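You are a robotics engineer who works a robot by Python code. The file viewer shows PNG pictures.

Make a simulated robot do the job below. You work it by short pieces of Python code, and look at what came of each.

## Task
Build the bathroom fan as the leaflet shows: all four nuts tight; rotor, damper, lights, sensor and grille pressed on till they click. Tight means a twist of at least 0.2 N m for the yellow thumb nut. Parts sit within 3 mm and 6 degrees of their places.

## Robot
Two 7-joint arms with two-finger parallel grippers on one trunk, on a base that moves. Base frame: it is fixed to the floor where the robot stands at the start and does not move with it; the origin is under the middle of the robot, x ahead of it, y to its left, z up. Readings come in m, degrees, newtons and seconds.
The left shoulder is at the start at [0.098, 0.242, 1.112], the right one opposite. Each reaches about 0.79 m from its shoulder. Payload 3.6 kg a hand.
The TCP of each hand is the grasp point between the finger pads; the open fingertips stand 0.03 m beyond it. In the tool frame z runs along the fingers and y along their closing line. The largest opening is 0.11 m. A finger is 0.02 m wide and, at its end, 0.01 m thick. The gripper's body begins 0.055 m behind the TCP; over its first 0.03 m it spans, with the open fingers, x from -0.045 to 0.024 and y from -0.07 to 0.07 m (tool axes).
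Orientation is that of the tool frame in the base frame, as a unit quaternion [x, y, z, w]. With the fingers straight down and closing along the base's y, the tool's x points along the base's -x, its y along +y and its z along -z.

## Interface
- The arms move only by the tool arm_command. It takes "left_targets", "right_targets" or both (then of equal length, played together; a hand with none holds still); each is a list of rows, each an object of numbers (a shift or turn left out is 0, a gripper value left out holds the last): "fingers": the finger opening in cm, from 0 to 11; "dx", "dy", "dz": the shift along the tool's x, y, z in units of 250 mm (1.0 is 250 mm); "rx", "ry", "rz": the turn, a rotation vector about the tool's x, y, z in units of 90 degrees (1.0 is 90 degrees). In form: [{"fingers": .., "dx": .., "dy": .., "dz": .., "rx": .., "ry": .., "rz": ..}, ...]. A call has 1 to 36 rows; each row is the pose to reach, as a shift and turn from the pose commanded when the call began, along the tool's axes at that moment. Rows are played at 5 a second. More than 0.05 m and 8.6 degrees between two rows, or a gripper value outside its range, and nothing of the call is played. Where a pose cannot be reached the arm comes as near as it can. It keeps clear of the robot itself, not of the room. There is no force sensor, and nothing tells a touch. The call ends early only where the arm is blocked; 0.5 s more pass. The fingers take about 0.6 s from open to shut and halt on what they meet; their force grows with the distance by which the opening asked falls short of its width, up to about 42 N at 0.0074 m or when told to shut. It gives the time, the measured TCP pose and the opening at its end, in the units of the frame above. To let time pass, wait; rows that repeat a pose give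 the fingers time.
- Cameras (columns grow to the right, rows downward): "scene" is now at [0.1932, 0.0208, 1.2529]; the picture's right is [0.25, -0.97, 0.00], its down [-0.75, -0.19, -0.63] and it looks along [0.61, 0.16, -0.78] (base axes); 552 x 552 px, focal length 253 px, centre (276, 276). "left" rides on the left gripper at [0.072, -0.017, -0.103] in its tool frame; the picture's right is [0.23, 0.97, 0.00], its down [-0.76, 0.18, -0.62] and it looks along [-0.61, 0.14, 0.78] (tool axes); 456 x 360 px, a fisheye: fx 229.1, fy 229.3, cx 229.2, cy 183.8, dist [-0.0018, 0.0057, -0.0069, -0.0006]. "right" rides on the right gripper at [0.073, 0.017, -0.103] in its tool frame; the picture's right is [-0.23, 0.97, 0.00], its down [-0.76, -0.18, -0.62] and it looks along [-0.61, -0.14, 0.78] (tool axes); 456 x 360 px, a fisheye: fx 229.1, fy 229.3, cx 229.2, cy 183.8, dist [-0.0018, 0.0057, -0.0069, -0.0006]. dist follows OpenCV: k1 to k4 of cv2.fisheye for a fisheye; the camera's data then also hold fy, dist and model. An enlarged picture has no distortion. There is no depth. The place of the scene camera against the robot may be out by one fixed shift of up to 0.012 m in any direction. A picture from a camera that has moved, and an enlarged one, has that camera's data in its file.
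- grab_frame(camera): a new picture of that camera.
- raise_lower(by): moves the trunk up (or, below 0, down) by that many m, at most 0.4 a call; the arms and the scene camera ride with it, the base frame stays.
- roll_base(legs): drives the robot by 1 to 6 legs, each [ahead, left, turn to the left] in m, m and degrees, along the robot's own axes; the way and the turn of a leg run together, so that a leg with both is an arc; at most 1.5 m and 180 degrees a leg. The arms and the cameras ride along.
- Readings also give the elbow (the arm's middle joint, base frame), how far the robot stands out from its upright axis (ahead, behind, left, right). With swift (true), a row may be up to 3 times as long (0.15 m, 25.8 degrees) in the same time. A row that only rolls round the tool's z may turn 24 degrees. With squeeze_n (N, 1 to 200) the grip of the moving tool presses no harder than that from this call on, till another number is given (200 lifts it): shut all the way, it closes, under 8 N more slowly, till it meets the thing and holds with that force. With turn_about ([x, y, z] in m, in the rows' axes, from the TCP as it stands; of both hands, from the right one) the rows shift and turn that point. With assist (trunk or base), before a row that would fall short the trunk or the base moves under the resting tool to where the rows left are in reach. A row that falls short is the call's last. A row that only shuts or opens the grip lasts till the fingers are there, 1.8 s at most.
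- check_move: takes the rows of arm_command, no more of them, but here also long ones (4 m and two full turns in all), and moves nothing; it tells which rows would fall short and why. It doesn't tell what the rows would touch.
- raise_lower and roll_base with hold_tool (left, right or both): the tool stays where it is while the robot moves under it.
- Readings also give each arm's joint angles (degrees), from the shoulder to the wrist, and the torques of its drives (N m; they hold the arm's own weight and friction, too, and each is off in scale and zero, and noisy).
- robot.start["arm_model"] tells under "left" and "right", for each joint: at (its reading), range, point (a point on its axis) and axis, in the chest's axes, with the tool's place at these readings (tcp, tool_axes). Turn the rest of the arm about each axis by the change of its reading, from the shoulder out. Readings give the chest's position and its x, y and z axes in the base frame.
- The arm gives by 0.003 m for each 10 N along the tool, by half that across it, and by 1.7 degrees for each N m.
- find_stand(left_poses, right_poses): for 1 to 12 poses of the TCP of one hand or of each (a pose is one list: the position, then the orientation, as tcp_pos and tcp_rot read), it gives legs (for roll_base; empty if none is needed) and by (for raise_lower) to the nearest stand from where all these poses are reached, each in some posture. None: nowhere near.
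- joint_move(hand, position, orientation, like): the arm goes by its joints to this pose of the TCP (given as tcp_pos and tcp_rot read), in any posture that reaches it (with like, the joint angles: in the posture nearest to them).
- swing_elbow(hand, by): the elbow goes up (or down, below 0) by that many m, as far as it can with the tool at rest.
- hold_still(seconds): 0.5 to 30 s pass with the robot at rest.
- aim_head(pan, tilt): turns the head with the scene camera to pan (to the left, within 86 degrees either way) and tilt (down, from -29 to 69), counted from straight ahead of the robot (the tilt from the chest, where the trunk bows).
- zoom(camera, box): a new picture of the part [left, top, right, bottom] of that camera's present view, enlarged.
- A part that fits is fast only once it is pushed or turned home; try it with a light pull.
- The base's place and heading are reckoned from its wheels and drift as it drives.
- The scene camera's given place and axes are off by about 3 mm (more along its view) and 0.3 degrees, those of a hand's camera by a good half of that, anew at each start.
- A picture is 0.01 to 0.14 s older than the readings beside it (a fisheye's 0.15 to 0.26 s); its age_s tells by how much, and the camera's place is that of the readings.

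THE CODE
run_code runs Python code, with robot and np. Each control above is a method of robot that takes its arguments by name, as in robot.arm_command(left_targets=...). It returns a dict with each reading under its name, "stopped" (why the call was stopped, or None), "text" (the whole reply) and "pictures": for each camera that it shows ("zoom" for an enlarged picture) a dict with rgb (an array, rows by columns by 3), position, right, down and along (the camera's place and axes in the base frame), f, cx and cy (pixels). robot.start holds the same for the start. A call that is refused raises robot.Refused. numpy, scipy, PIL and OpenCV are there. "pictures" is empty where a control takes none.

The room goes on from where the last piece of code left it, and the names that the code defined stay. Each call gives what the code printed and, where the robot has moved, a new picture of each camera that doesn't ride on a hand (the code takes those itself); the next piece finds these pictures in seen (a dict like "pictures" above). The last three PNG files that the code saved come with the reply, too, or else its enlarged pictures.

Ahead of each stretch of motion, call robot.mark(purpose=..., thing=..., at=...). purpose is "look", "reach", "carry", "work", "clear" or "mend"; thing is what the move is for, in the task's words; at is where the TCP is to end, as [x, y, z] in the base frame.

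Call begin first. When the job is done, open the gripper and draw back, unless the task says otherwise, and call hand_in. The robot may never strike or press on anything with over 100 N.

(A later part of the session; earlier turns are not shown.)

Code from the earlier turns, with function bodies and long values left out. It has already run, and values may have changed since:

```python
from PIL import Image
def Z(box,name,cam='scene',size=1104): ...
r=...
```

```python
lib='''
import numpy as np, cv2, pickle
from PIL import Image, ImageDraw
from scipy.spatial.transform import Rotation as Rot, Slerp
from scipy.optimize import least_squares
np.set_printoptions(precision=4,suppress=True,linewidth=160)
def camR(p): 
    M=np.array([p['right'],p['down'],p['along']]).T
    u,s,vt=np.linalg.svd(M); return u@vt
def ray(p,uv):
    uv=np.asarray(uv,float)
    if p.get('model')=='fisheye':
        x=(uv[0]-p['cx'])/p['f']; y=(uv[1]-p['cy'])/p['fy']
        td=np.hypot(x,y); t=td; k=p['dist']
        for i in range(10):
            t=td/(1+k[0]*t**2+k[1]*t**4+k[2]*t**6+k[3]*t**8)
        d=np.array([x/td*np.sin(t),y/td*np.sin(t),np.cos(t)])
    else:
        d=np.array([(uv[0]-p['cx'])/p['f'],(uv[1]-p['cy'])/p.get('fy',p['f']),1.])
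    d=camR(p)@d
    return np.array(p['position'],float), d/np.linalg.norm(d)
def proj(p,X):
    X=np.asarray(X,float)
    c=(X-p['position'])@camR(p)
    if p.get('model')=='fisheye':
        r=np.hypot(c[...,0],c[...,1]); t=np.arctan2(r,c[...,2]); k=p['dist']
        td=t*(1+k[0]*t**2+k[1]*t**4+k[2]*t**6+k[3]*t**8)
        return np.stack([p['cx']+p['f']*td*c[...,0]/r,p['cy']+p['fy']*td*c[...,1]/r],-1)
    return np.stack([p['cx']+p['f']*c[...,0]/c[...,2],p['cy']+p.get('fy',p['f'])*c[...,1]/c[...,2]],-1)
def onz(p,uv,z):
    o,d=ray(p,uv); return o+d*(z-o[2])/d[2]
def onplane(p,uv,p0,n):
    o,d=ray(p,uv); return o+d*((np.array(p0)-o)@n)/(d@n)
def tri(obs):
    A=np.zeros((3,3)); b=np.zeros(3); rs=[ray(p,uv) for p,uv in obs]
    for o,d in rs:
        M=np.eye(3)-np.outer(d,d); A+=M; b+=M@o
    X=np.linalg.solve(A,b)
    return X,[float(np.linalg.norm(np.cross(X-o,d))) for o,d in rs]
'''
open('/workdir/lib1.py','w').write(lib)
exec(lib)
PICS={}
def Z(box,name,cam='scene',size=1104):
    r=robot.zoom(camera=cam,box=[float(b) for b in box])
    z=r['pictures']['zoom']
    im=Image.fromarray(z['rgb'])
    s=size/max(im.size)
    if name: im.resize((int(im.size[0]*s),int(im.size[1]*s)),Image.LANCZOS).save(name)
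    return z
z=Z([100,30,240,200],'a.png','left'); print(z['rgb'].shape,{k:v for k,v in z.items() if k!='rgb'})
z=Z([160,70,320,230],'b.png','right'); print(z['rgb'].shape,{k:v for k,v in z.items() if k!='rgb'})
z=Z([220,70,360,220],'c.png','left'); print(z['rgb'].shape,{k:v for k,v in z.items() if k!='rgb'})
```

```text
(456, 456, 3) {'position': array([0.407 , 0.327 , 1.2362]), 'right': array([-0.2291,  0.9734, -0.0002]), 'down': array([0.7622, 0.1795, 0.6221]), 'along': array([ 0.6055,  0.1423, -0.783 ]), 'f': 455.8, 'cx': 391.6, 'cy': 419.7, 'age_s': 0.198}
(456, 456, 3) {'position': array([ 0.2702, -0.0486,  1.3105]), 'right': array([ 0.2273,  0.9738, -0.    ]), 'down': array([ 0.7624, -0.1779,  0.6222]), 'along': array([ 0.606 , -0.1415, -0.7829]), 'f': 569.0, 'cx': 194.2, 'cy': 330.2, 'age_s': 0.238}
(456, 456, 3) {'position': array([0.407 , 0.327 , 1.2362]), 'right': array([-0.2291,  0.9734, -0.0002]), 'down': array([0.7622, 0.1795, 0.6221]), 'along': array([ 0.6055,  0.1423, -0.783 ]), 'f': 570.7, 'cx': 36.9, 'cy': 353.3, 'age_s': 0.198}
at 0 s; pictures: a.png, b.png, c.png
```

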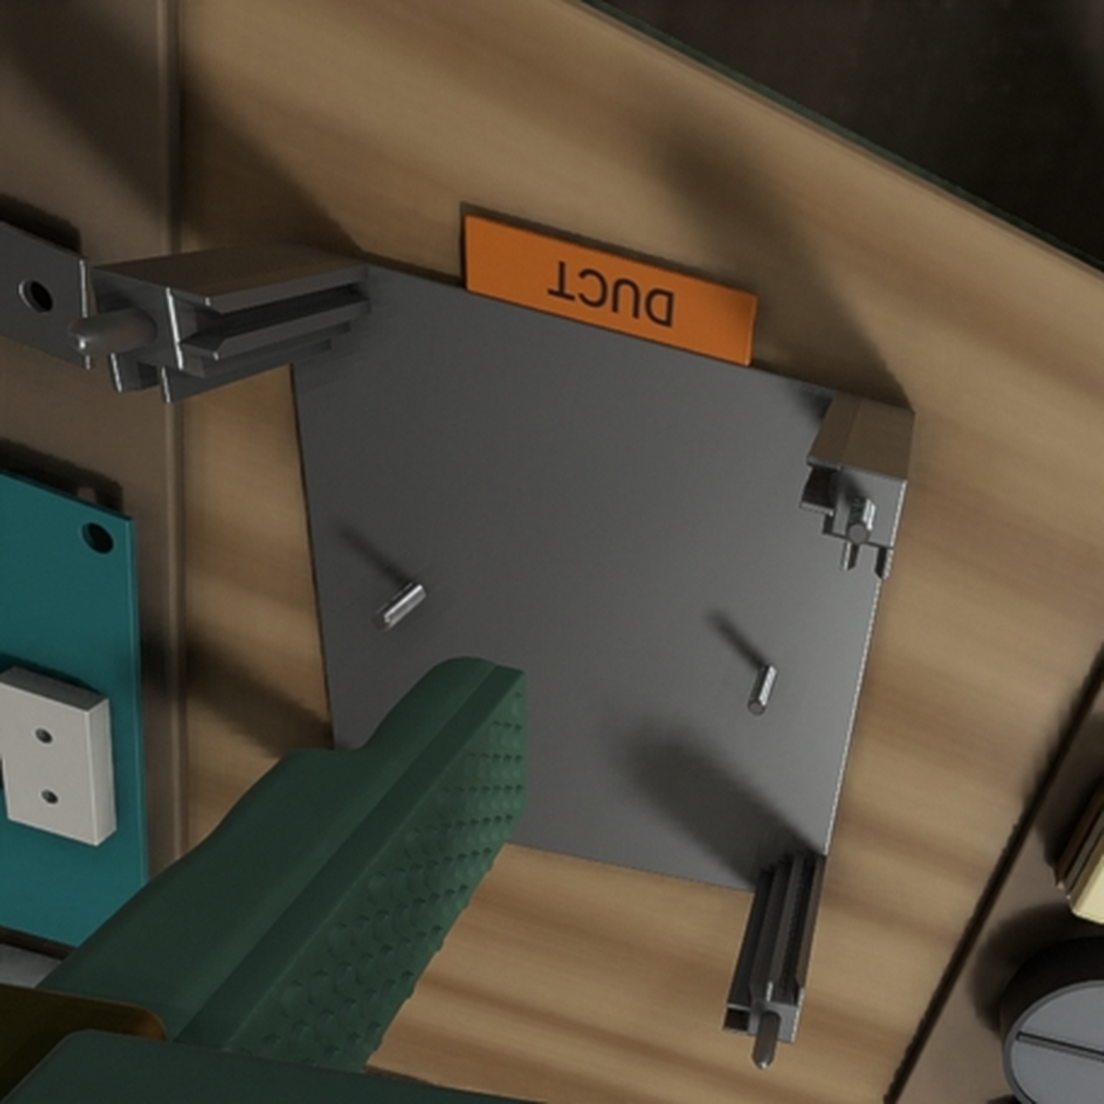

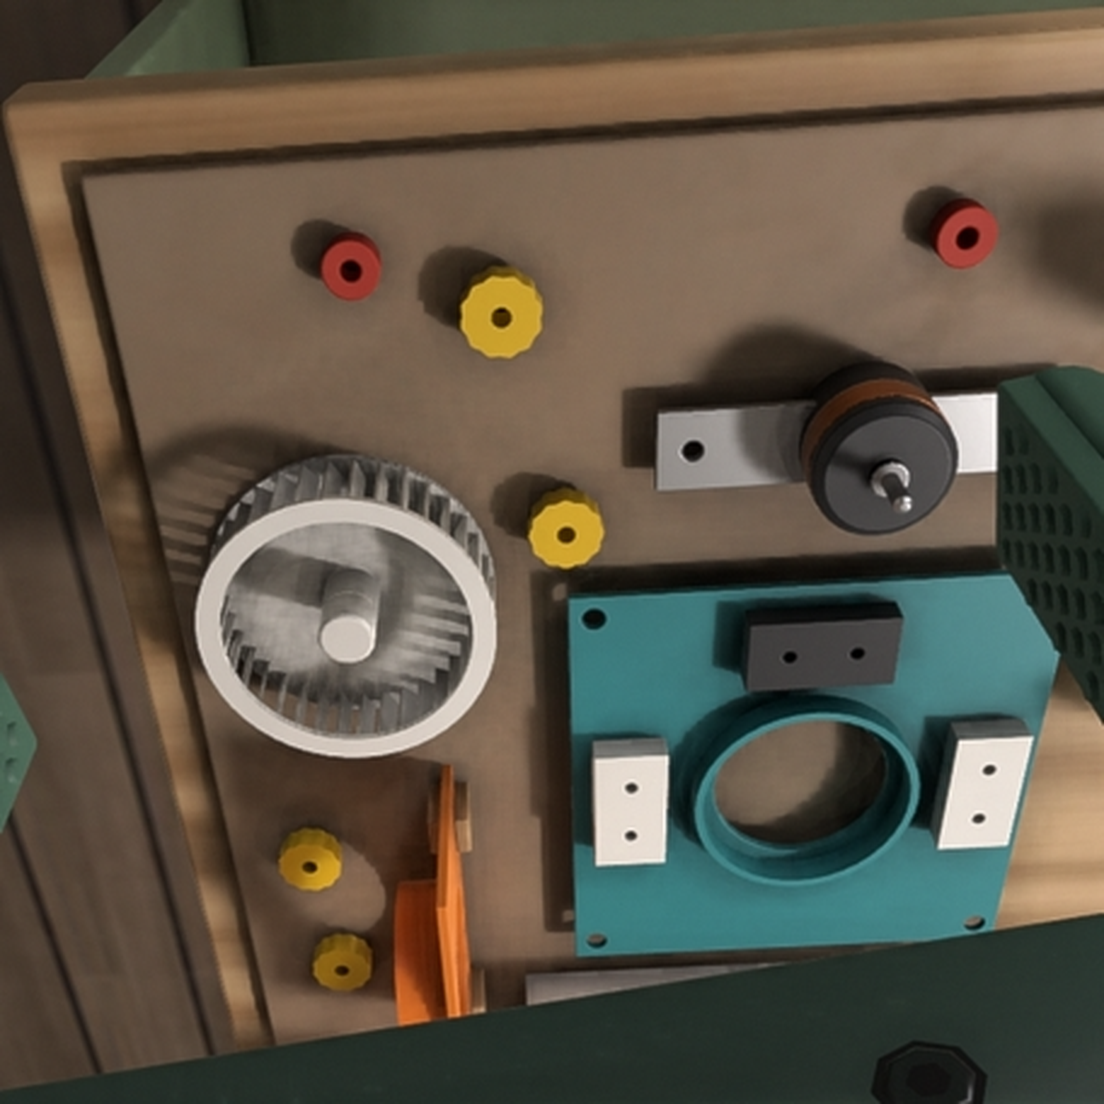

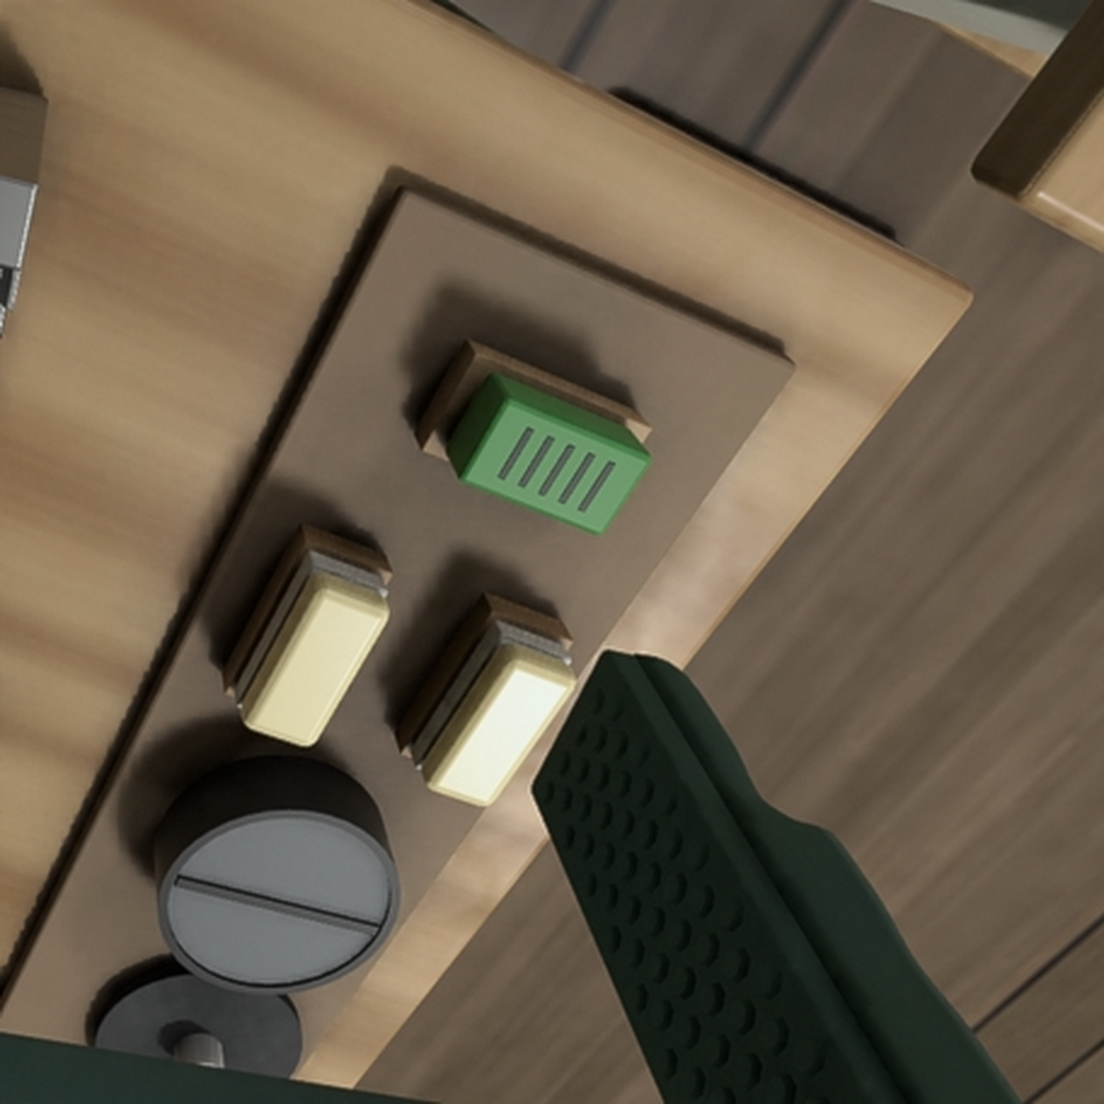

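```python
sA=Z([260,190,400,330],None); sB=Z([340,230,460,350],None); sC=Z([135,165,275,305],None); sD=Z([70,150,210,290],None); sE=Z([300,130,470,300],None)
lA=Z([100,30,240,200],None,'left'); rA=Z([160,70,320,230],None,'right'); lB=Z([220,70,360,220],None,'left')
def U(p,u,v):
    s=p['rgb'].shape[1]/1104; return (p,(u*s,v*s))
pts={
'red1':[U(sA,132,880),U(rA,967,237)],
'red2':[U(sB,432,1040),U(rA,351,270)],
'nutA':[U(sB,188,856),U(rA,501,317)],
'nutB':[U(sA,778,749),U(rA,566,535)],
'nutC':[U(sB,797,183),U(rA,310,867)],
'nutD':[U(sE,812,656),U(rA,342,970)],
'motR':[U(sA,566,783),U(rA,692,451)],
'motL':[U(sA,101,629),U(lA,37,295)],
'shaft':[U(sA,344,570),U(rA,904,505)],
'covFR':[U(sA,770,633),U(rA,593,618)],
'covBR':[U(sA,886,243),U(rA,597,940)],
'covBL':[U(sA,356,107),U(rA,974,922)],
'covFL':[U(sA,152,445),U(lA,97,537)],
'sockL1':[U(sA,293,266),U(lA,44,735),U(rA,989,770)],
'sockL2':[U(sA,323,216),U(lA,50,797),U(rA,979,818)],
'sockR1':[U(sA,786,403),U(rA,631,788)],
'sockR2':[U(sA,805,346),U(rA,631,835)],
'sockS1':[U(sA,424,455),U(rA,857,653)],
'sockS2':[U(sA,517,482),U(rA,790,657)],
'hub':[U(sB,639,476),U(rA,346,638)],
'studLtop':[U(sC,418,478),U(lA,757,706)],
'studLbot':[U(sC,444,558),U(lA,768,670)],
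'studRtop':[U(sC,820,549),U(lA,382,621)],
'FL':[U(sC,62,421),U(lA,858,532)],
'FR':[U(sC,751,531),U(lA,77,335)],
'BL':[U(sC,399,43),U(lA,763,1063)],
'duct1':[U(sC,319,850),U(lA,757,295)],
'duct2':[U(sC,618,917),U(lA,466,215)],
'matL1':[U(sD,386,822),U(lB,403,191)],
'matL2':[U(sD,49,699),U(lB,795,367)],
}
P0={}
for k,o in pts.items():
    X,e=tri(o); P0[k]=X; print(k,X,np.round(np.array(e)*1000,1))
```

```text
red1 [0.4312 0.0755 0.875 ] [5.8 5.8]
red2 [ 0.3977 -0.1112  0.8768] [5.1 5.1]
nutA [ 0.4213 -0.0687  0.8799] [5.4 5.4]
nutB [ 0.5003 -0.0625  0.8801] [5.8 5.8]
nutC [ 0.6245 -0.1934  0.883 ] [6.1 6.1]
nutD [ 0.6866 -0.1977  0.882 ] [6.5 6.5]
motR [ 0.4807 -0.0158  0.877 ] [5.7 5.7]
motL [0.4921 0.1024 0.8919] [0.9 0.9]
shaft [0.4902 0.0424 0.9246] [5.6 5.6]
covFR [ 0.5345 -0.0589  0.8817] [6.1 6.1]
covBR [ 0.6962 -0.085   0.8801] [6.5 6.5]
covBL [0.7234 0.0761 0.8797] [7. 7.]
covFL [0.5527 0.105  0.8947] [0.7 0.7]
sockL1 [0.6216 0.0765 0.8992] [6.8 0.4 6.5]
sockL2 [0.6451 0.0727 0.8992] [6.7 0.5 6.5]
sockR1 [ 0.6074 -0.0572  0.891 ] [6.2 6.2]
sockR2 [ 0.63   -0.0609  0.8922] [6.2 6.2]
sockS1 [0.5649 0.0318 0.8908] [6.2 6.2]
sockS2 [0.5605 0.0077 0.8916] [6. 6.]
hub [ 0.5087 -0.1426  0.9049] [5.8 5.8]
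studLtop [0.5529 0.3016 0.9088] [1.6 1.6]
studLbot [0.5521 0.3014 0.8813] [1.6 1.6]
studRtop [0.5536 0.1897 0.9071] [0.8 0.8]
FL [0.4751 0.3242 0.9822] [1.9 1.9]
FR [0.4751 0.1677 0.9836] [0.3 0.3]
BL [0.6289 0.3229 0.9871] [0.7 0.7]
duct1 [0.4498 0.2849 0.8788] [1.7 1.7]
duct2 [0.4502 0.2073 0.876 ] [1.5 1.5]
matL1 [0.4663 0.4198 0.8796] [2.8 2.8]
matL2 [0.4812 0.5315 0.884 ] [3.5 3.5]
at 0 s; pictures: 022_zoom.png, 023_zoom.png, 024_zoom.png
```

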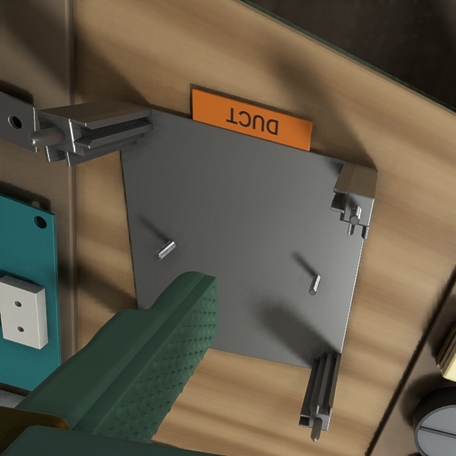

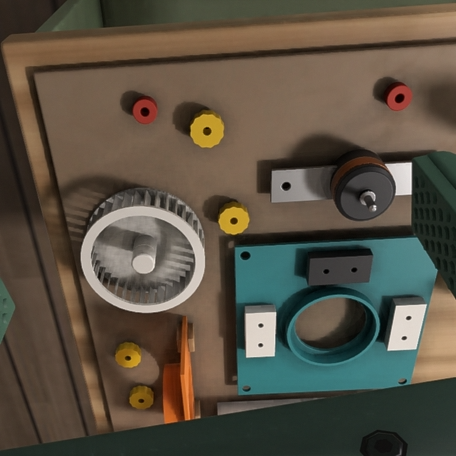

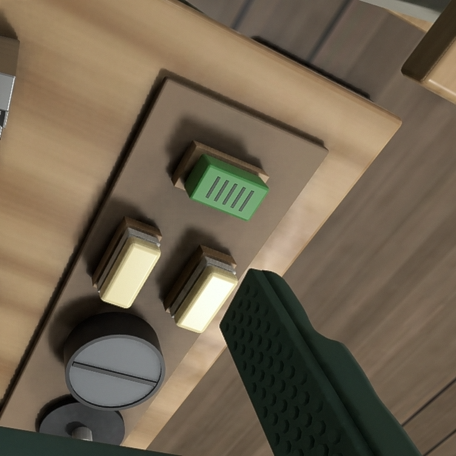

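```python
lib2='''
CAL={'scene':np.zeros(6),'left':np.zeros(6),'right':np.zeros(6)}   # rot (cam frame), trans (cam frame)
SHIFT=np.zeros(3)
def corr(p,cal=None,shift=None,extra=None):
    c=p['cam']; a=(cal or CAL)[c]
    R=camR(p); q=dict(p)
    pos=np.array(p['position'])+R@a[3:]
    if c=='scene': pos=pos+(SHIFT if shift is None else shift)
    R2=R@Rot.from_rotvec(a[:3]).as_matrix()
    if extra is not None:
        R2=Rot.from_rotvec(extra[:3]).as_matrix()@R2; pos=pos+extra[3:]
    q['position']=pos; q['right'],q['down'],q['along']=R2.T
    return q
VIEW=[0]
def grab(cam):
    p=robot.grab_frame(camera=cam)['pictures'][cam]; p['cam']=cam; p['view']=(cam,VIEW[0]); return p
def zoomb(cam,box):
    p=robot.zoom(camera=cam,box=[float(b) for b in box])['pictures']['zoom']; p['cam']=cam; p['view']=(cam,VIEW[0]); return p
def zoomat(cam,X,half=None,full=None,px=None):
    full=full or grab(cam)
    c=corr(full); uv=proj(c,X); H,W=full['rgb'].shape[:2]
    if px is None: px=half/np.linalg.norm(np.array(X)-c['position'])*full['f']
    px=min(px,H/2-1)
    u=np.clip(uv[0],px,W-px); v=np.clip(uv[1],px,H-px)
    return zoomb(cam,[u-px,v-px,u+px,v+px])
def save(p,name,size=1104,marks=None,lines=None):
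    im=Image.fromarray(p['rgb']); s=size/max(im.size)
    im=im.resize((int(im.size[0]*s),int(im.size[1]*s)),Image.BICUBIC)
    d=ImageDraw.Draw(im); c=corr(p)
    for X in (marks if marks is not None else []):
        u,v=proj(c,X)*s; d.line([u-6,v,u+6,v],fill=(255,0,255)); d.line([u,v-6,u,v+6],fill=(255,0,255))
    for L in (lines or []):
        uv=proj(c,np.array(L))*s; d.line([tuple(a) for a in uv],fill=(0,255,0))
    im.save(name)
def circ(C,r,n=(0,0,1),N=60):
    n=np.array(n,float); a=np.cross(n,[1,0,0] if abs(n[0])<.9 else [0,1,0]); a/=np.linalg.norm(a); b=np.cross(n,a)
    t=np.linspace(0,2*np.pi,N+1)[:,None]; return np.array(C)+r*(np.cos(t)*a+np.sin(t)*b)
def sample(p,X):
    uv=proj(corr(p),X)-0.5
    return cv2.remap(p['rgb'],uv[...,0].astype(np.float32),uv[...,1].astype(np.float32),cv2.INTER_CUBIC)
def rect(p,C,half,n=360,e1=(0,-1,0),e2=(-1,0,0)):
    # picture of the plane through C; columns along e1, rows along e2
    t=((np.arange(n)+.5)/n*2-1)*half
    X=np.array(C)+t[None,:,None]*np.array(e1,float)+t[:,None,None]*np.array(e2,float)
    return sample(p,X)
def tile(ims,name,cols=3,labels=None):
    h,w=ims[0].shape[:2]; rows=(len(ims)+cols-1)//cols
    M=Image.new('RGB',(cols*w,rows*h)); d=ImageDraw.Draw(M)
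    for i,im in enumerate(ims):
        M.paste(Image.fromarray(im),((i%cols)*w,(i//cols)*h))
        if labels: d.text(((i%cols)*w+3,(i//cols)*h+3),str(labels[i]),fill=(255,255,0))
    M.save(name)
'''
open('/workdir/lib2.py','w').write(lib2)
exec(lib2)
for p in (sA,sB,sC,sD,sE): p['cam']='scene'; p['view']=('scene',0)
for p in (lA,lB): p['cam']='left'; p['view']=('left',0)
rA['cam']='right'; rA['view']=('right',0)
OBS=[(k,p,np.array(uv),0.5) for k,o in pts.items() for p,uv in o]
def BA(OBS,P0,cons=lambda P:[],verbose=True):
    global SHIFT
    names=sorted(set(o[0] for o in OBS))
    def unpack(x):
        cal={c:x[6*i:6*i+6] for i,c in enumerate(['scene','left','right'])}
        return cal,x[18:21],{n:x[21+3*i:24+3*i] for i,n in enumerate(names)}
    def f(x):
        cal,sh,P=unpack(x); r=[]; cache={}
        for k,p,uv,s in OBS:
            if id(p) not in cache: cache[id(p)]=corr(p,cal,sh)
            r+=list((proj(cache[id(p)],P[k])-uv)/s)
        r+=list(cal['scene'][:3]/np.radians(.3))+list(cal['scene'][3:]/.003)+list(sh/.007)
        for c in ('left','right'): r+=list(cal[c][:3]/np.radians(.17))+list(cal[c][3:]/.0017)
        r+=cons(P)
        return np.array(r)
    x0=np.concatenate([CAL['scene'],CAL['left'],CAL['right'],SHIFT]+[P0[n] for n in names])
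    s=least_squares(f,x0,x_scale=1e-3,loss='soft_l1',f_scale=2)
    cal,sh,P=unpack(s.x); CAL.update(cal); SHIFT=sh
    if verbose:
        for c in cal: print(c,np.degrees(cal[c][:3]),cal[c][3:]*1000)
        print('shift',sh*1000,'rms',np.sqrt(np.mean(s.fun[:2*len(OBS)]**2)))
    return P
def same(P,ks,s=.0003): return [(P[k][2]-P[ks[0]][2])/s for k in ks[1:]]
def cons(P): return same(P,['red1','red2'])+same(P,['nutA','nutB','nutC','nutD'])+same(P,['motL','motR'])+same(P,['covFR','covBR','covBL','covFL'])+same(P,['sockL1','sockL2','sockR1','sockR2'])+same(P,['studLtop','studRtop'])+same(P,['duct1','duct2'])+same(P,['matL1','matL2'])
P=BA(OBS,P0,cons)
for k in pts: print(k,P[k])
```

```text
scene [-0.1459  0.5445  0.0054] [0.6783 0.7367 0.094 ]
left [ 0.0876  0.0203 -0.0059] [-0.3161 -0.205   0.6324]
right [-0.0661  0.0607 -0.0643] [ 0.4525  0.2566 -0.8234]
shift [-1.7901 -4.446  -2.9743] rms 0.49375987213504857
red1 [0.4272 0.0699 0.8793]
red2 [ 0.3947 -0.1146  0.8793]
nutA [ 0.4179 -0.0724  0.883 ]
nutB [ 0.4963 -0.0665  0.883 ]
nutC [ 0.6223 -0.198   0.883 ]
nutD [ 0.6833 -0.2019  0.883 ]
motR [ 0.4766 -0.0202  0.8803]
motL [0.4952 0.0944 0.8803]
shaft [0.4864 0.0374 0.9267]
covFR [ 0.5318 -0.0632  0.8826]
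covBR [ 0.6909 -0.0894  0.8826]
covBL [0.7173 0.0701 0.8826]
covFL [0.5579 0.0967 0.8825]
sockL1 [0.6241 0.0727 0.8941]
sockL2 [0.6479 0.0688 0.894 ]
sockR1 [ 0.6021 -0.0615  0.894 ]
sockR2 [ 0.6257 -0.0654  0.8941]
sockS1 [0.5604 0.0267 0.8934]
sockS2 [0.5559 0.0029 0.8943]
hub [ 0.5062 -0.1464  0.9055]
studLtop [0.5603 0.2994 0.8935]
studLbot [0.5596 0.2992 0.865 ]
studRtop [0.5598 0.1837 0.8936]
FL [0.4796 0.3229 0.9696]
FR [0.478  0.1614 0.974 ]
BL [0.6414 0.3223 0.9725]
duct1 [0.4531 0.282  0.864 ]
duct2 [0.4526 0.2019 0.8637]
matL1 [0.4709 0.4215 0.8638]
matL2 [0.4881 0.5403 0.8641]
at 0 s; pictures: none, as the robot has not moved
```

```python
fs=grab('scene'); fl=grab('left'); fr=grab('right')
ims=[]
for k,X in dict(FL=[.48,.323,.95],FR=[.478,.161,.95],BL=[.641,.322,.95],BR=[.64,.161,.95]).items():
    z=zoomat('scene',X,px=20,full=fs); ims.append(z['rgb'])
tile(ims,'a.png',2)
ims=[]
for k,X in dict(FL=[.48,.323,.95],FR=[.478,.161,.95],BL=[.641,.322,.95],BR=[.56,.3,.88]).items():
    z=zoomat('left',X,px=24,full=fl); ims.append(cv2.resize(z['rgb'],(552,552),interpolation=cv2.INTER_CUBIC))
tile(ims,'b.png',2)
ims=[]
for b in ([200,110,230,140],[226,112,256,142],[198,138,228,168],[176,134,206,164]):
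    ims.append(zoomb('scene',b)['rgb'])
tile(ims,'c.png',2)
```

```text
at 0 s; pictures: a.png, b.png, c.png
```

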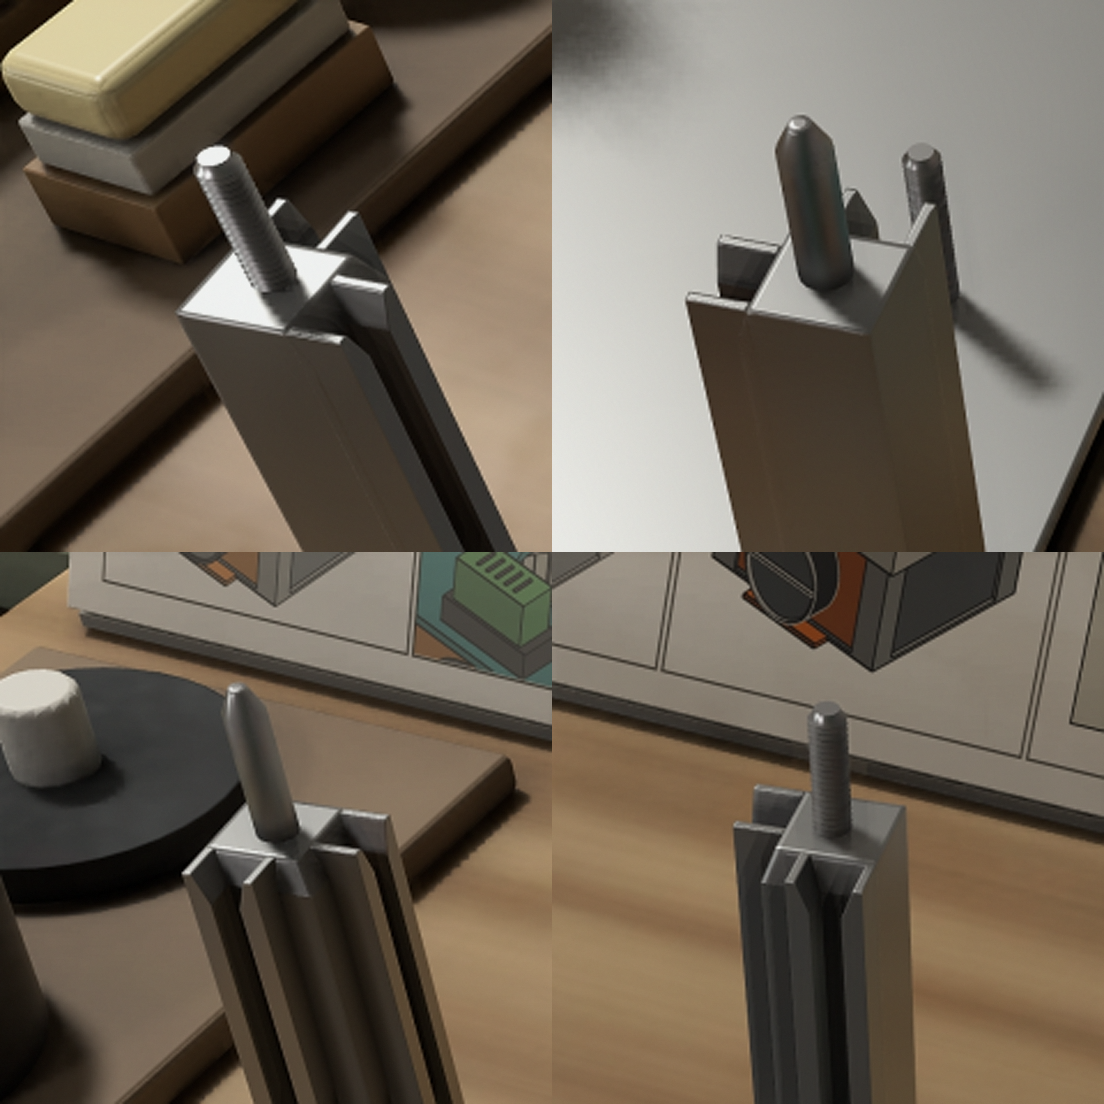

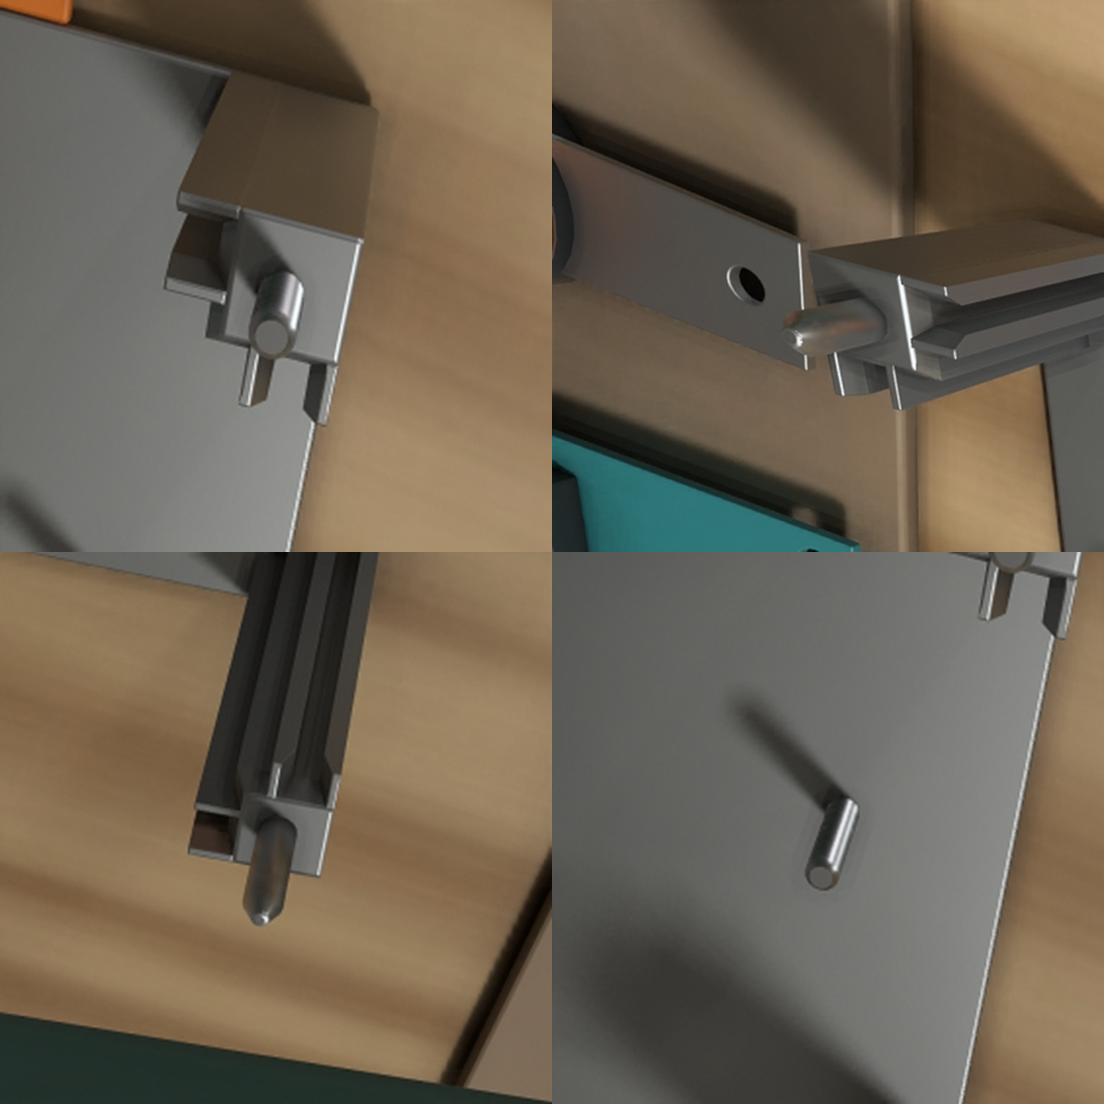

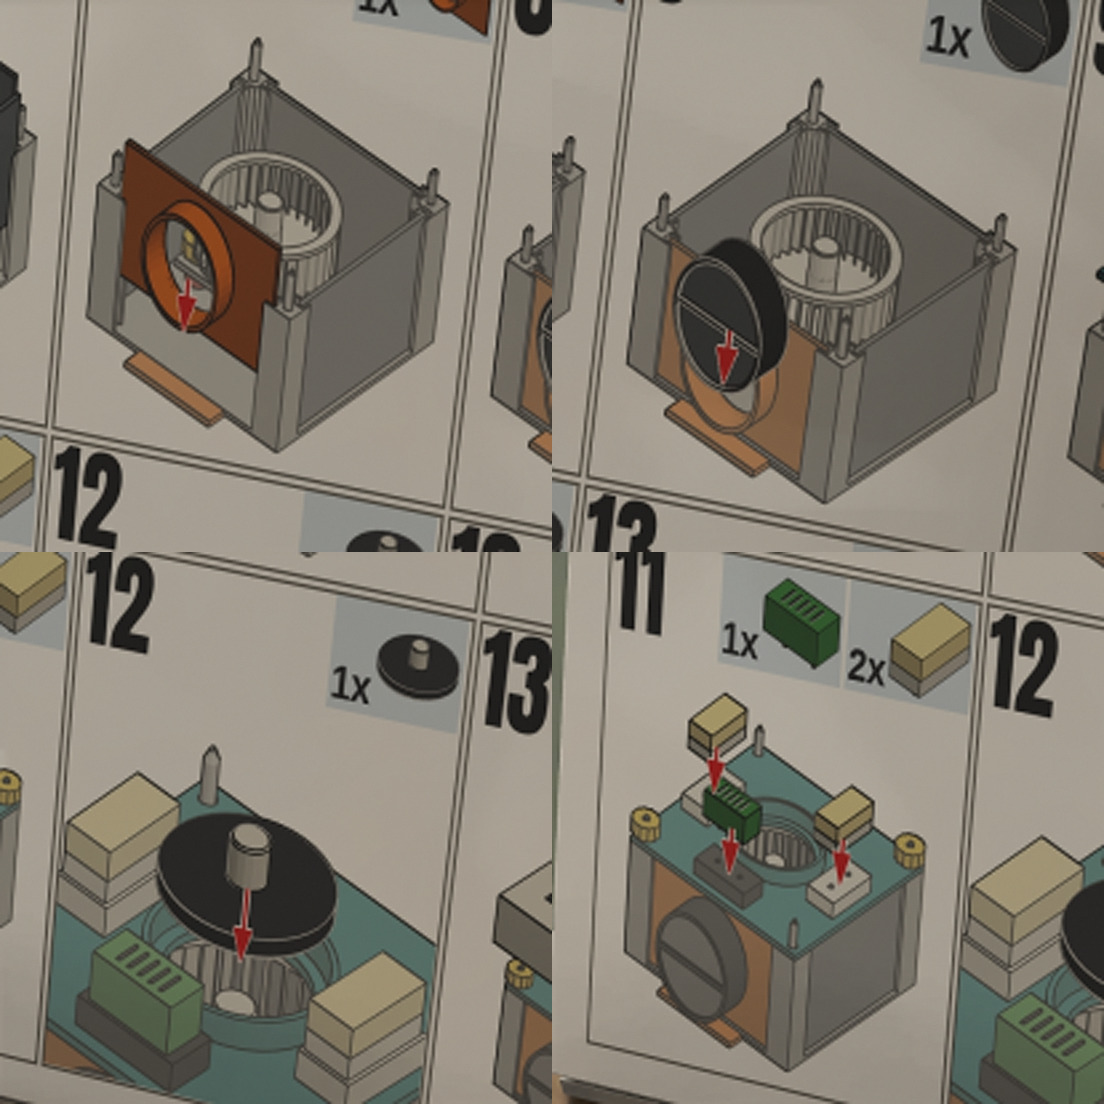

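```python
def S(p,u,v): 
    s=p['rgb'].shape[1]/1104; return corr(p),(u*s,v*s)
zm=0.864
def oz(p,u,v,z): return onz(*S(p,u,v),z)
print('mat R corners',oz(rA,83,178,zm),oz(rA,1104,105,zm))
print('table corner',oz(rA,8,100,.86),oz(rA,1104,15,.86),oz(lB,970,292,.86),oz(lB,420,0,.86))
print('orange bottom near',oz(sE,597,833,zm),oz(rA,447,765,zm))
print('orange top near',tri([S(sE,706,631),S(rA,446,905)]))
print('grille bottom',oz(sE,566,587,zm),oz(sE,40,458,zm))
for z in (.91,.915,.92): print('grille top',z,oz(sE,604,491,z),oz(sE,50,365,z),oz(sE,193,136,z),oz(sE,665,226,z))
print('wall3 bottom',oz(sE,872,578,zm))
for z in (.95,.954): print('wall tops',z,oz(sE,993,377,z),oz(sE,990,187,z),oz(sE,880,355,z),oz(sE,889,170,z),oz(sE,767,333,z),oz(sE,793,152,z),'or',oz(sE,706,631,z),oz(sE,747,371,z))
print('sensor',tri([S(sD,168,585),S(lB,650,456)]),tri([S(sD,287,622),S(lB,508,398)]),tri([S(sD,349,571),S(lB,462,478)]),tri([S(sD,229,537),S(lB,601,533)]))
print('damper bar',tri([S(sD,553,267),S(lB,379,926)]),tri([S(sD,746,302),S(lB,176,881)]))
print('light1',tri([S(sD,543,452),S(lB,316,665)]),'light2',tri([S(sD,381,403),S(lB,500,733)]))
z=Z([395,140,470,215],'a.png')
z=Z([0,140,70,240],'b.png','left')
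z=Z([340,90,456,206],'c.png','right')
```

```text
mat R corners [ 0.3541 -0.1889  0.864 ] [0.4034 0.1138 0.864 ]
table corner [ 0.3293 -0.2033  0.86  ] [0.38   0.1139 0.86  ] [0.4605 0.5764 0.86  ] [0.4321 0.4116 0.86  ]
orange bottom near [ 0.6005 -0.1354  0.864 ] [ 0.5976 -0.1337  0.864 ]
orange top near (array([ 0.5903, -0.1315,  0.9553]), [0.0005115973362500609, 0.0005115973362497805])
grille bottom [ 0.7268 -0.1293  0.864 ] [0.758  0.0727 0.864 ]
grille top 0.91 [ 0.7201 -0.1262  0.91  ] [0.7496 0.0721 0.91  ] [0.9481 0.0406 0.91  ] [ 0.9177 -0.1588  0.91  ]
grille top 0.915 [ 0.7123 -0.1242  0.915 ] [0.7414 0.0713 0.915 ] [0.9369 0.0402 0.915 ] [ 0.907  -0.1563  0.915 ]
grille top 0.92 [ 0.7045 -0.1221  0.92  ] [0.7332 0.0704 0.92  ] [0.9258 0.0399 0.92  ] [ 0.8963 -0.1537  0.92  ]
wall3 bottom [ 0.7608 -0.2403  0.864 ]
wall tops 0.95 [ 0.7552 -0.2371  0.95  ] [ 0.8948 -0.2605  0.95  ] [ 0.7599 -0.2027  0.95  ] [ 0.8994 -0.225   0.95  ] [ 0.7647 -0.1672  0.95  ] [ 0.9055 -0.1907  0.95  ] or [ 0.597  -0.1345  0.95  ] [ 0.7384 -0.1584  0.95  ]
wall tops 0.954 [ 0.7477 -0.2337  0.954 ] [ 0.8854 -0.2568  0.954 ] [ 0.7523 -0.1997  0.954 ] [ 0.8899 -0.2218  0.954 ] [ 0.757  -0.1648  0.954 ] [ 0.8959 -0.1879  0.954 ] or [ 0.5916 -0.1325  0.954 ] [ 0.7311 -0.156   0.954 ]
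sensor (array([0.5093, 0.4972, 0.8973]), [3.353409334416896e-05, 3.3534093343956094e-05]) (array([0.5036, 0.4557, 0.898 ]), [3.0244837353864633e-05, 3.0244837353640687e-05]) (array([0.5255, 0.4526, 0.8984]), [4.2141720165952225e-05, 4.2141720165947325e-05]) (array([0.5313, 0.4948, 0.8973]), [0.0003422449600856484, 0.00034224496008542664])
damper bar (array([0.6756, 0.4871, 0.8964]), [6.212346302409244e-05, 6.212346302387158e-05]) (array([0.6729, 0.4175, 0.8963]), [0.0001982266432772126, 0.00019822664327697254])
light1 (array([0.5878, 0.4348, 0.8963]), [0.0003797251686712489, 0.00037972516867111237]) light2 (array([0.597 , 0.4947, 0.8964]), [0.000325363196002945, 0.0003253631960029242])
at 0 s; pictures: a.png, b.png, c.png
```

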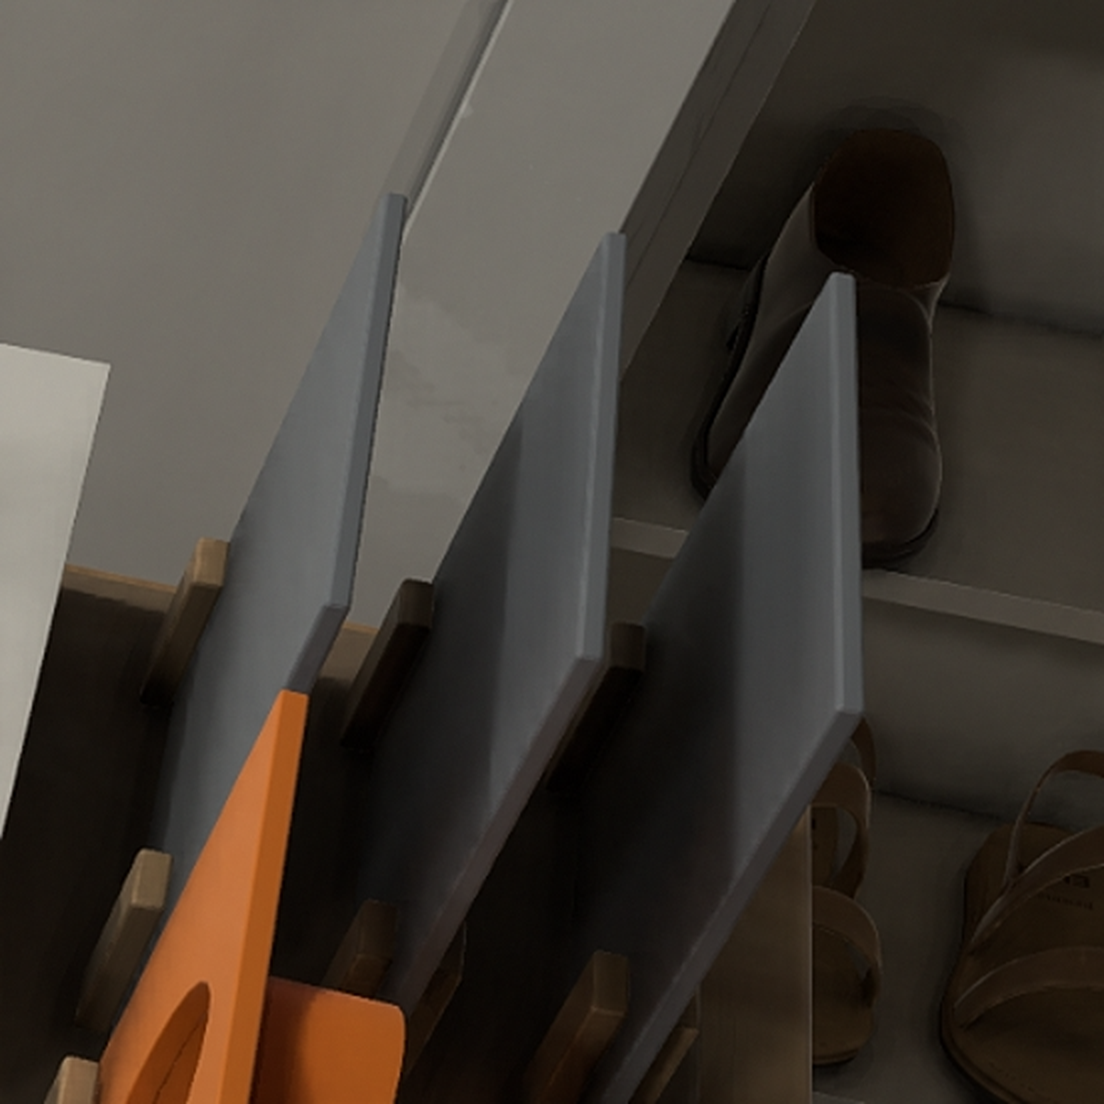

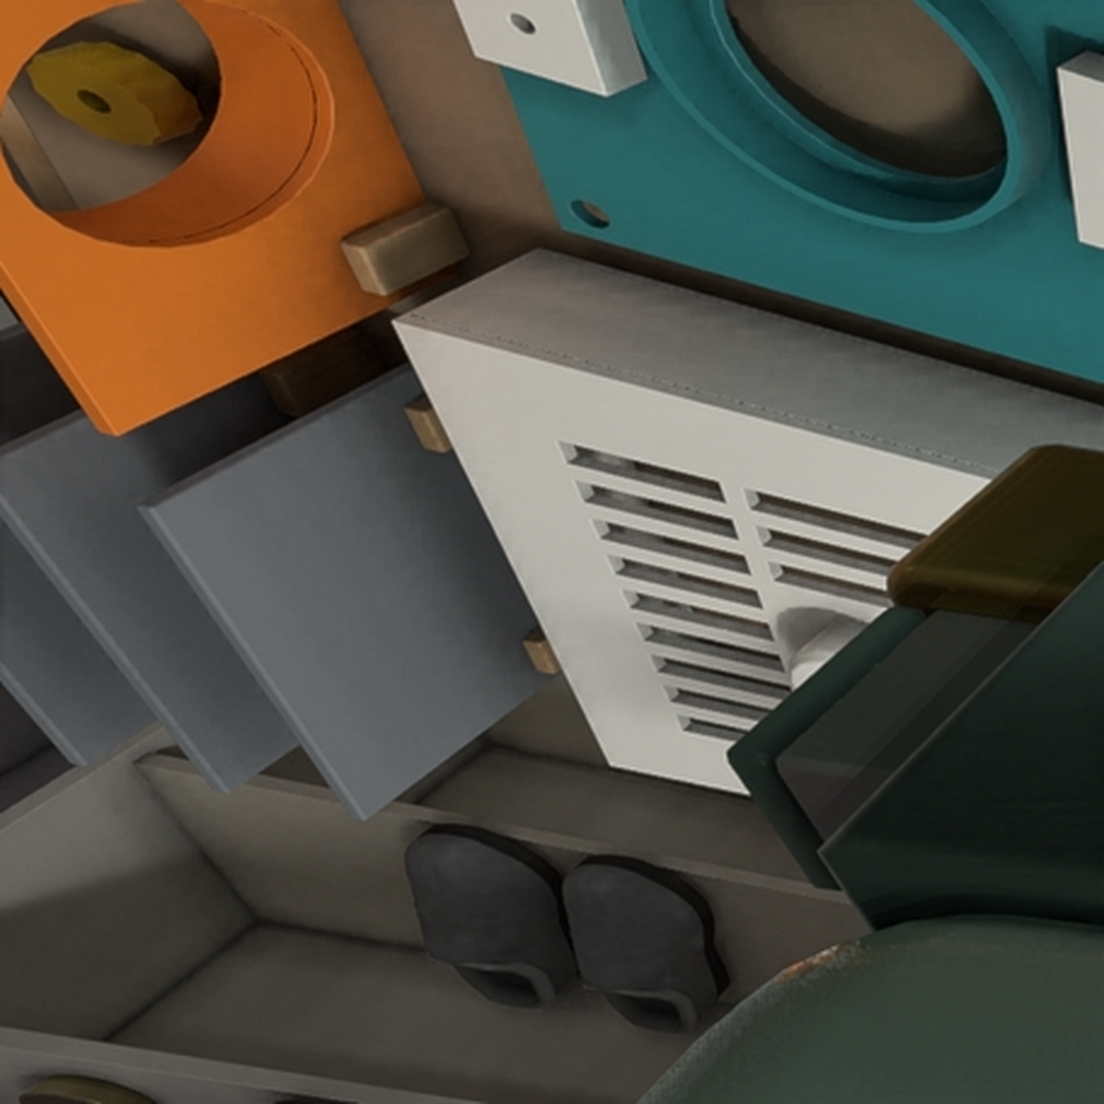

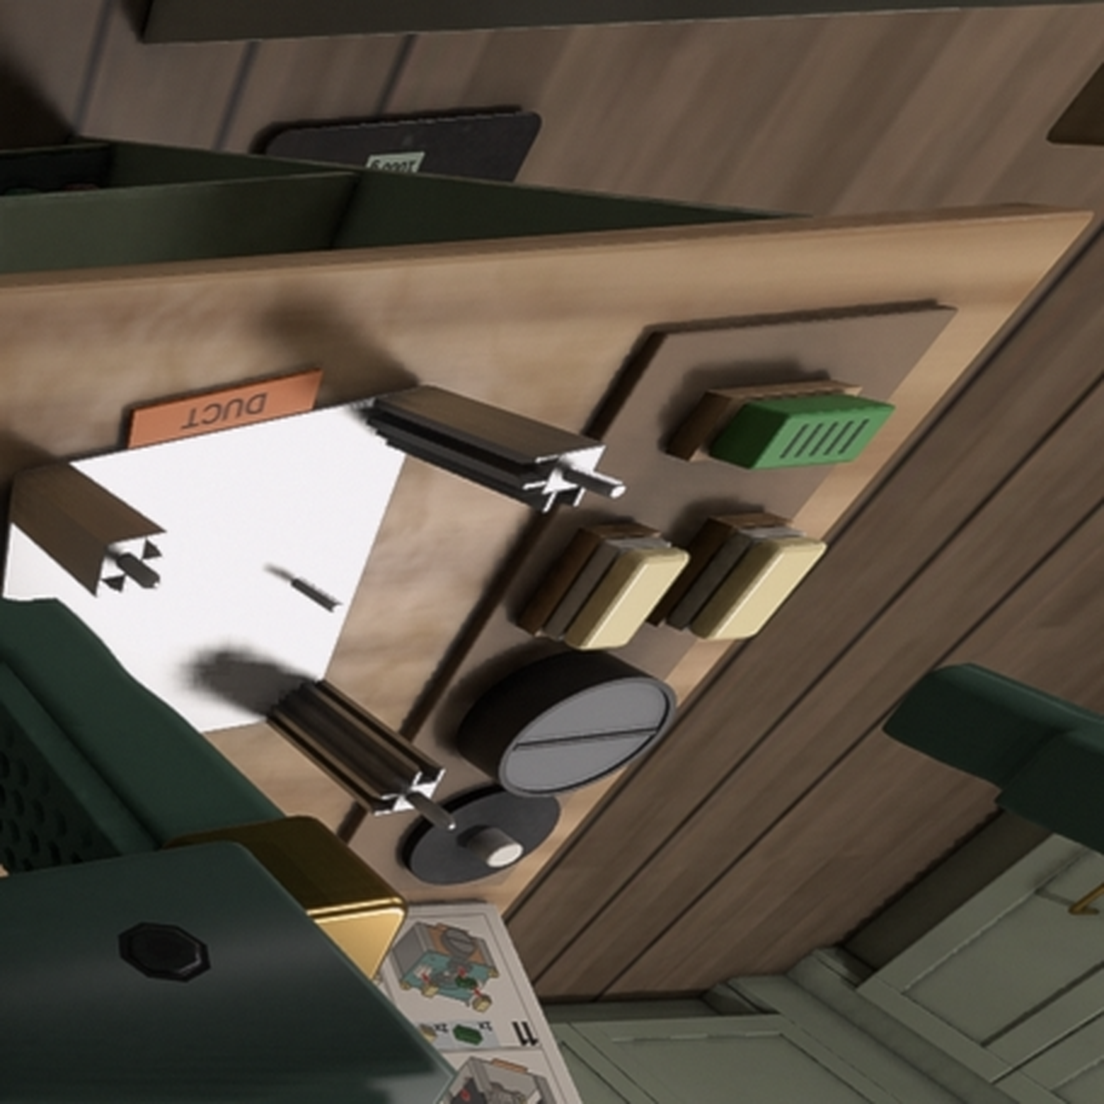

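```python
sF=Z([395,140,470,215],None); lC=Z([0,140,70,240],None,'left'); rB=Z([340,90,456,206],None,'right'); sL=Z([168,35,340,207],None)
sF['cam']='scene';sL['cam']='scene';lC['cam']='left';rB['cam']='right'
print('w1',tri([S(sF,335,606),S(lC,145,510)]),tri([S(sF,397,196),S(lC,360,817)]))
print('w2 far',tri([S(sF,614,235),S(lC,222,792)]),'w3 far',tri([S(sF,842,275),S(lC,76,765)]))
print('or far',tri([S(sF,293,692),S(lC,107,433)]))
print('grille',tri([S(sE,604,491),S(lC,393,320)]),tri([S(sE,665,226),S(lC,610,765)]),tri([S(sE,566,587),S(lC,537,249)]))
print('disc knob',tri([S(sD,795,163),S(rB,504,853)]))
print('FL',tri([U(lA,858,532),U(rB,617,490)]),tri([S(lA,858,532),S(rB,617,490),S(sC,62,421)]))
print('leaf bottom',oz(sL,35,832,.86),oz(sL,880,1045,.86))
print('leaf tl', onplane(*S(sL,70,38),oz(sL,35,832,.86),np.array([.16,.987,0])),'tr',onplane(*S(sL,1088,133),oz(sL,880,1045,.86),np.array([.16,.987,0])))
lib3='''
AM=robot.start['arm_model']
def fk(h,q):
    m=AM[h]; R=np.eye(3); t=np.zeros(3); el=None; axs=[]; pts_=[]
    for i in range(7):
        a=np.array(m['axis'][i]); a=a/np.linalg.norm(a); p=np.array(m['point'][i])
        axs.append(R@a); pts_.append(R@p+t)
        Ri=Rot.from_rotvec(a*np.radians(q[i]-m['at'][i])).as_matrix()
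        t=t+R@(p-Ri@p); R=R@Ri
    return R@np.array(m['tcp'])+t, R@np.array(m['tool_axes']).T, np.array(axs), np.array(pts_)
def ik(h,pos,R,q0,chest,iters=60,w=None,mid=0.0):
    cp,cR=chest; p=cR.T@(np.array(pos)-cp); Rt=cR.T@R
    rg=np.array(AM[h]['range']); q=np.array(q0,float)
    for it in range(iters):
        x,Rx,ax,pt=fk(h,q)
        e=np.concatenate([p-x,0.2*Rot.from_matrix(Rt@Rx.T).as_rotvec()])
        if np.linalg.norm(e)<2e-4: break
        J=np.vstack([np.cross(ax,x-pt).T,0.2*ax.T])
        free=np.ones(7)
        for k in range(3):
            Jf=J*free; dq=Jf.T@np.linalg.solve(Jf@Jf.T+1e-4*np.eye(6),e)
            bad=((q<=rg[:,0]+1e-6)&(dq<0))|((q>=rg[:,1]-1e-6)&(dq>0))
            if not bad.any(): break
            free[bad]=0
        dq=np.degrees(dq); dq*=min(1,15/max(abs(dq).max(),1e-9))
        q=np.clip(q+dq,rg[:,0],rg[:,1])
    return q,np.linalg.norm(e)
def down(yaw=0,tilt=0,roll=0):
    # fingers down; yaw about base z (0: camera on the robot's side); tilt>0: fingers point away from the camera side
    R0=np.diag([-1.,1,-1])
    return Rot.from_euler('z',yaw,degrees=True).as_matrix()@Rot.from_euler('y',-tilt,degrees=True).as_matrix()@Rot.from_euler('x',roll,degrees=True).as_matrix()@R0
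def pose(p,R): return [float(v) for v in list(p)+list(Rot.from_matrix(R).as_quat())]
'''
open('/workdir/lib3.py','w').write(lib3); exec(lib3)
Rp=[pose([.395,-.115,.9],down(-9)),pose([.82,-.248,.965],down(-9)),pose([.83,-.04,.95],down(-9)),pose([.56,.2415,1.02],down()),pose([.56,.3,.915],down()),pose([.56,.325,1.08],down()),pose([.64,.2415,1.08],down(90))]
Lp=[pose([.675,.452,.9],down()),pose([.78,.48,.9],down()),pose([.48,.323,1.],down()),pose([.56,.3,.915],down())]
print(robot.find_stand(right_poses=Rp,left_poses=Lp)['text'])
print(robot.find_stand(right_poses=Rp)['text'])
print(robot.find_stand(right_poses=Rp[:4])['text'])
print(robot.find_stand(right_poses=Rp[1:2])['text'])
```

```text
w1 (array([ 0.7618, -0.1655,  0.9519]), [0.00018224668275071065, 0.0001822466827506375]) (array([ 0.9007, -0.1889,  0.9516]), [0.0005352066336134253, 0.0005352066336137184])
w2 far (array([ 0.8949, -0.2229,  0.952 ]), [0.0002858040117883552, 0.000285804011788303]) w3 far (array([ 0.8889, -0.2575,  0.9525]), [0.0001774694356786205, 0.00017746943567833873])
or far (array([ 0.7332, -0.1564,  0.9528]), [0.00020043050066260984, 0.00020043050066263055])
grille (array([ 0.7188, -0.1258,  0.9102]), [0.000562149510605602, 0.0005621495106054618]) (array([ 0.9173, -0.1587,  0.91  ]), [0.0002089269678542944, 0.00020892696785468375]) (array([ 0.72  , -0.1273,  0.8683]), [0.00048110838797589246, 0.0004811083879759595])
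disc knob (array([0.7641, 0.4524, 0.8901]), [0.0002658150034814258, 0.00026581500348136117])
FL (array([0.4806, 0.323 , 0.9681]), [5.997997903941969e-05, 5.99799790393677e-05]) (array([0.4796, 0.3229, 0.9697]), [0.0002561884216241371, 0.0001110595108158445, 0.0002751121954977673])
leaf bottom [0.8462 0.4984 0.86  ] [0.7751 0.078  0.86  ]
leaf tl [0.9948 0.4743 1.1209] tr [0.9061 0.0567 1.1269]
legs: None
by: None
legs: [[0.075, 0.0, 0.0], [0.0, 0.0, 60.0]]
by: 0.2
legs: [[0.075, 0.0, 0.0], [0.0, 0.0, 60.0]]
by: 0.2
legs: [[0.075, -0.15, 0.0], [0.0, 0.0, 60.0]]
by: 0.0
at 0 s; pictures: scene, 044_zoom.png, 045_zoom.png, 046_zoom.png
```

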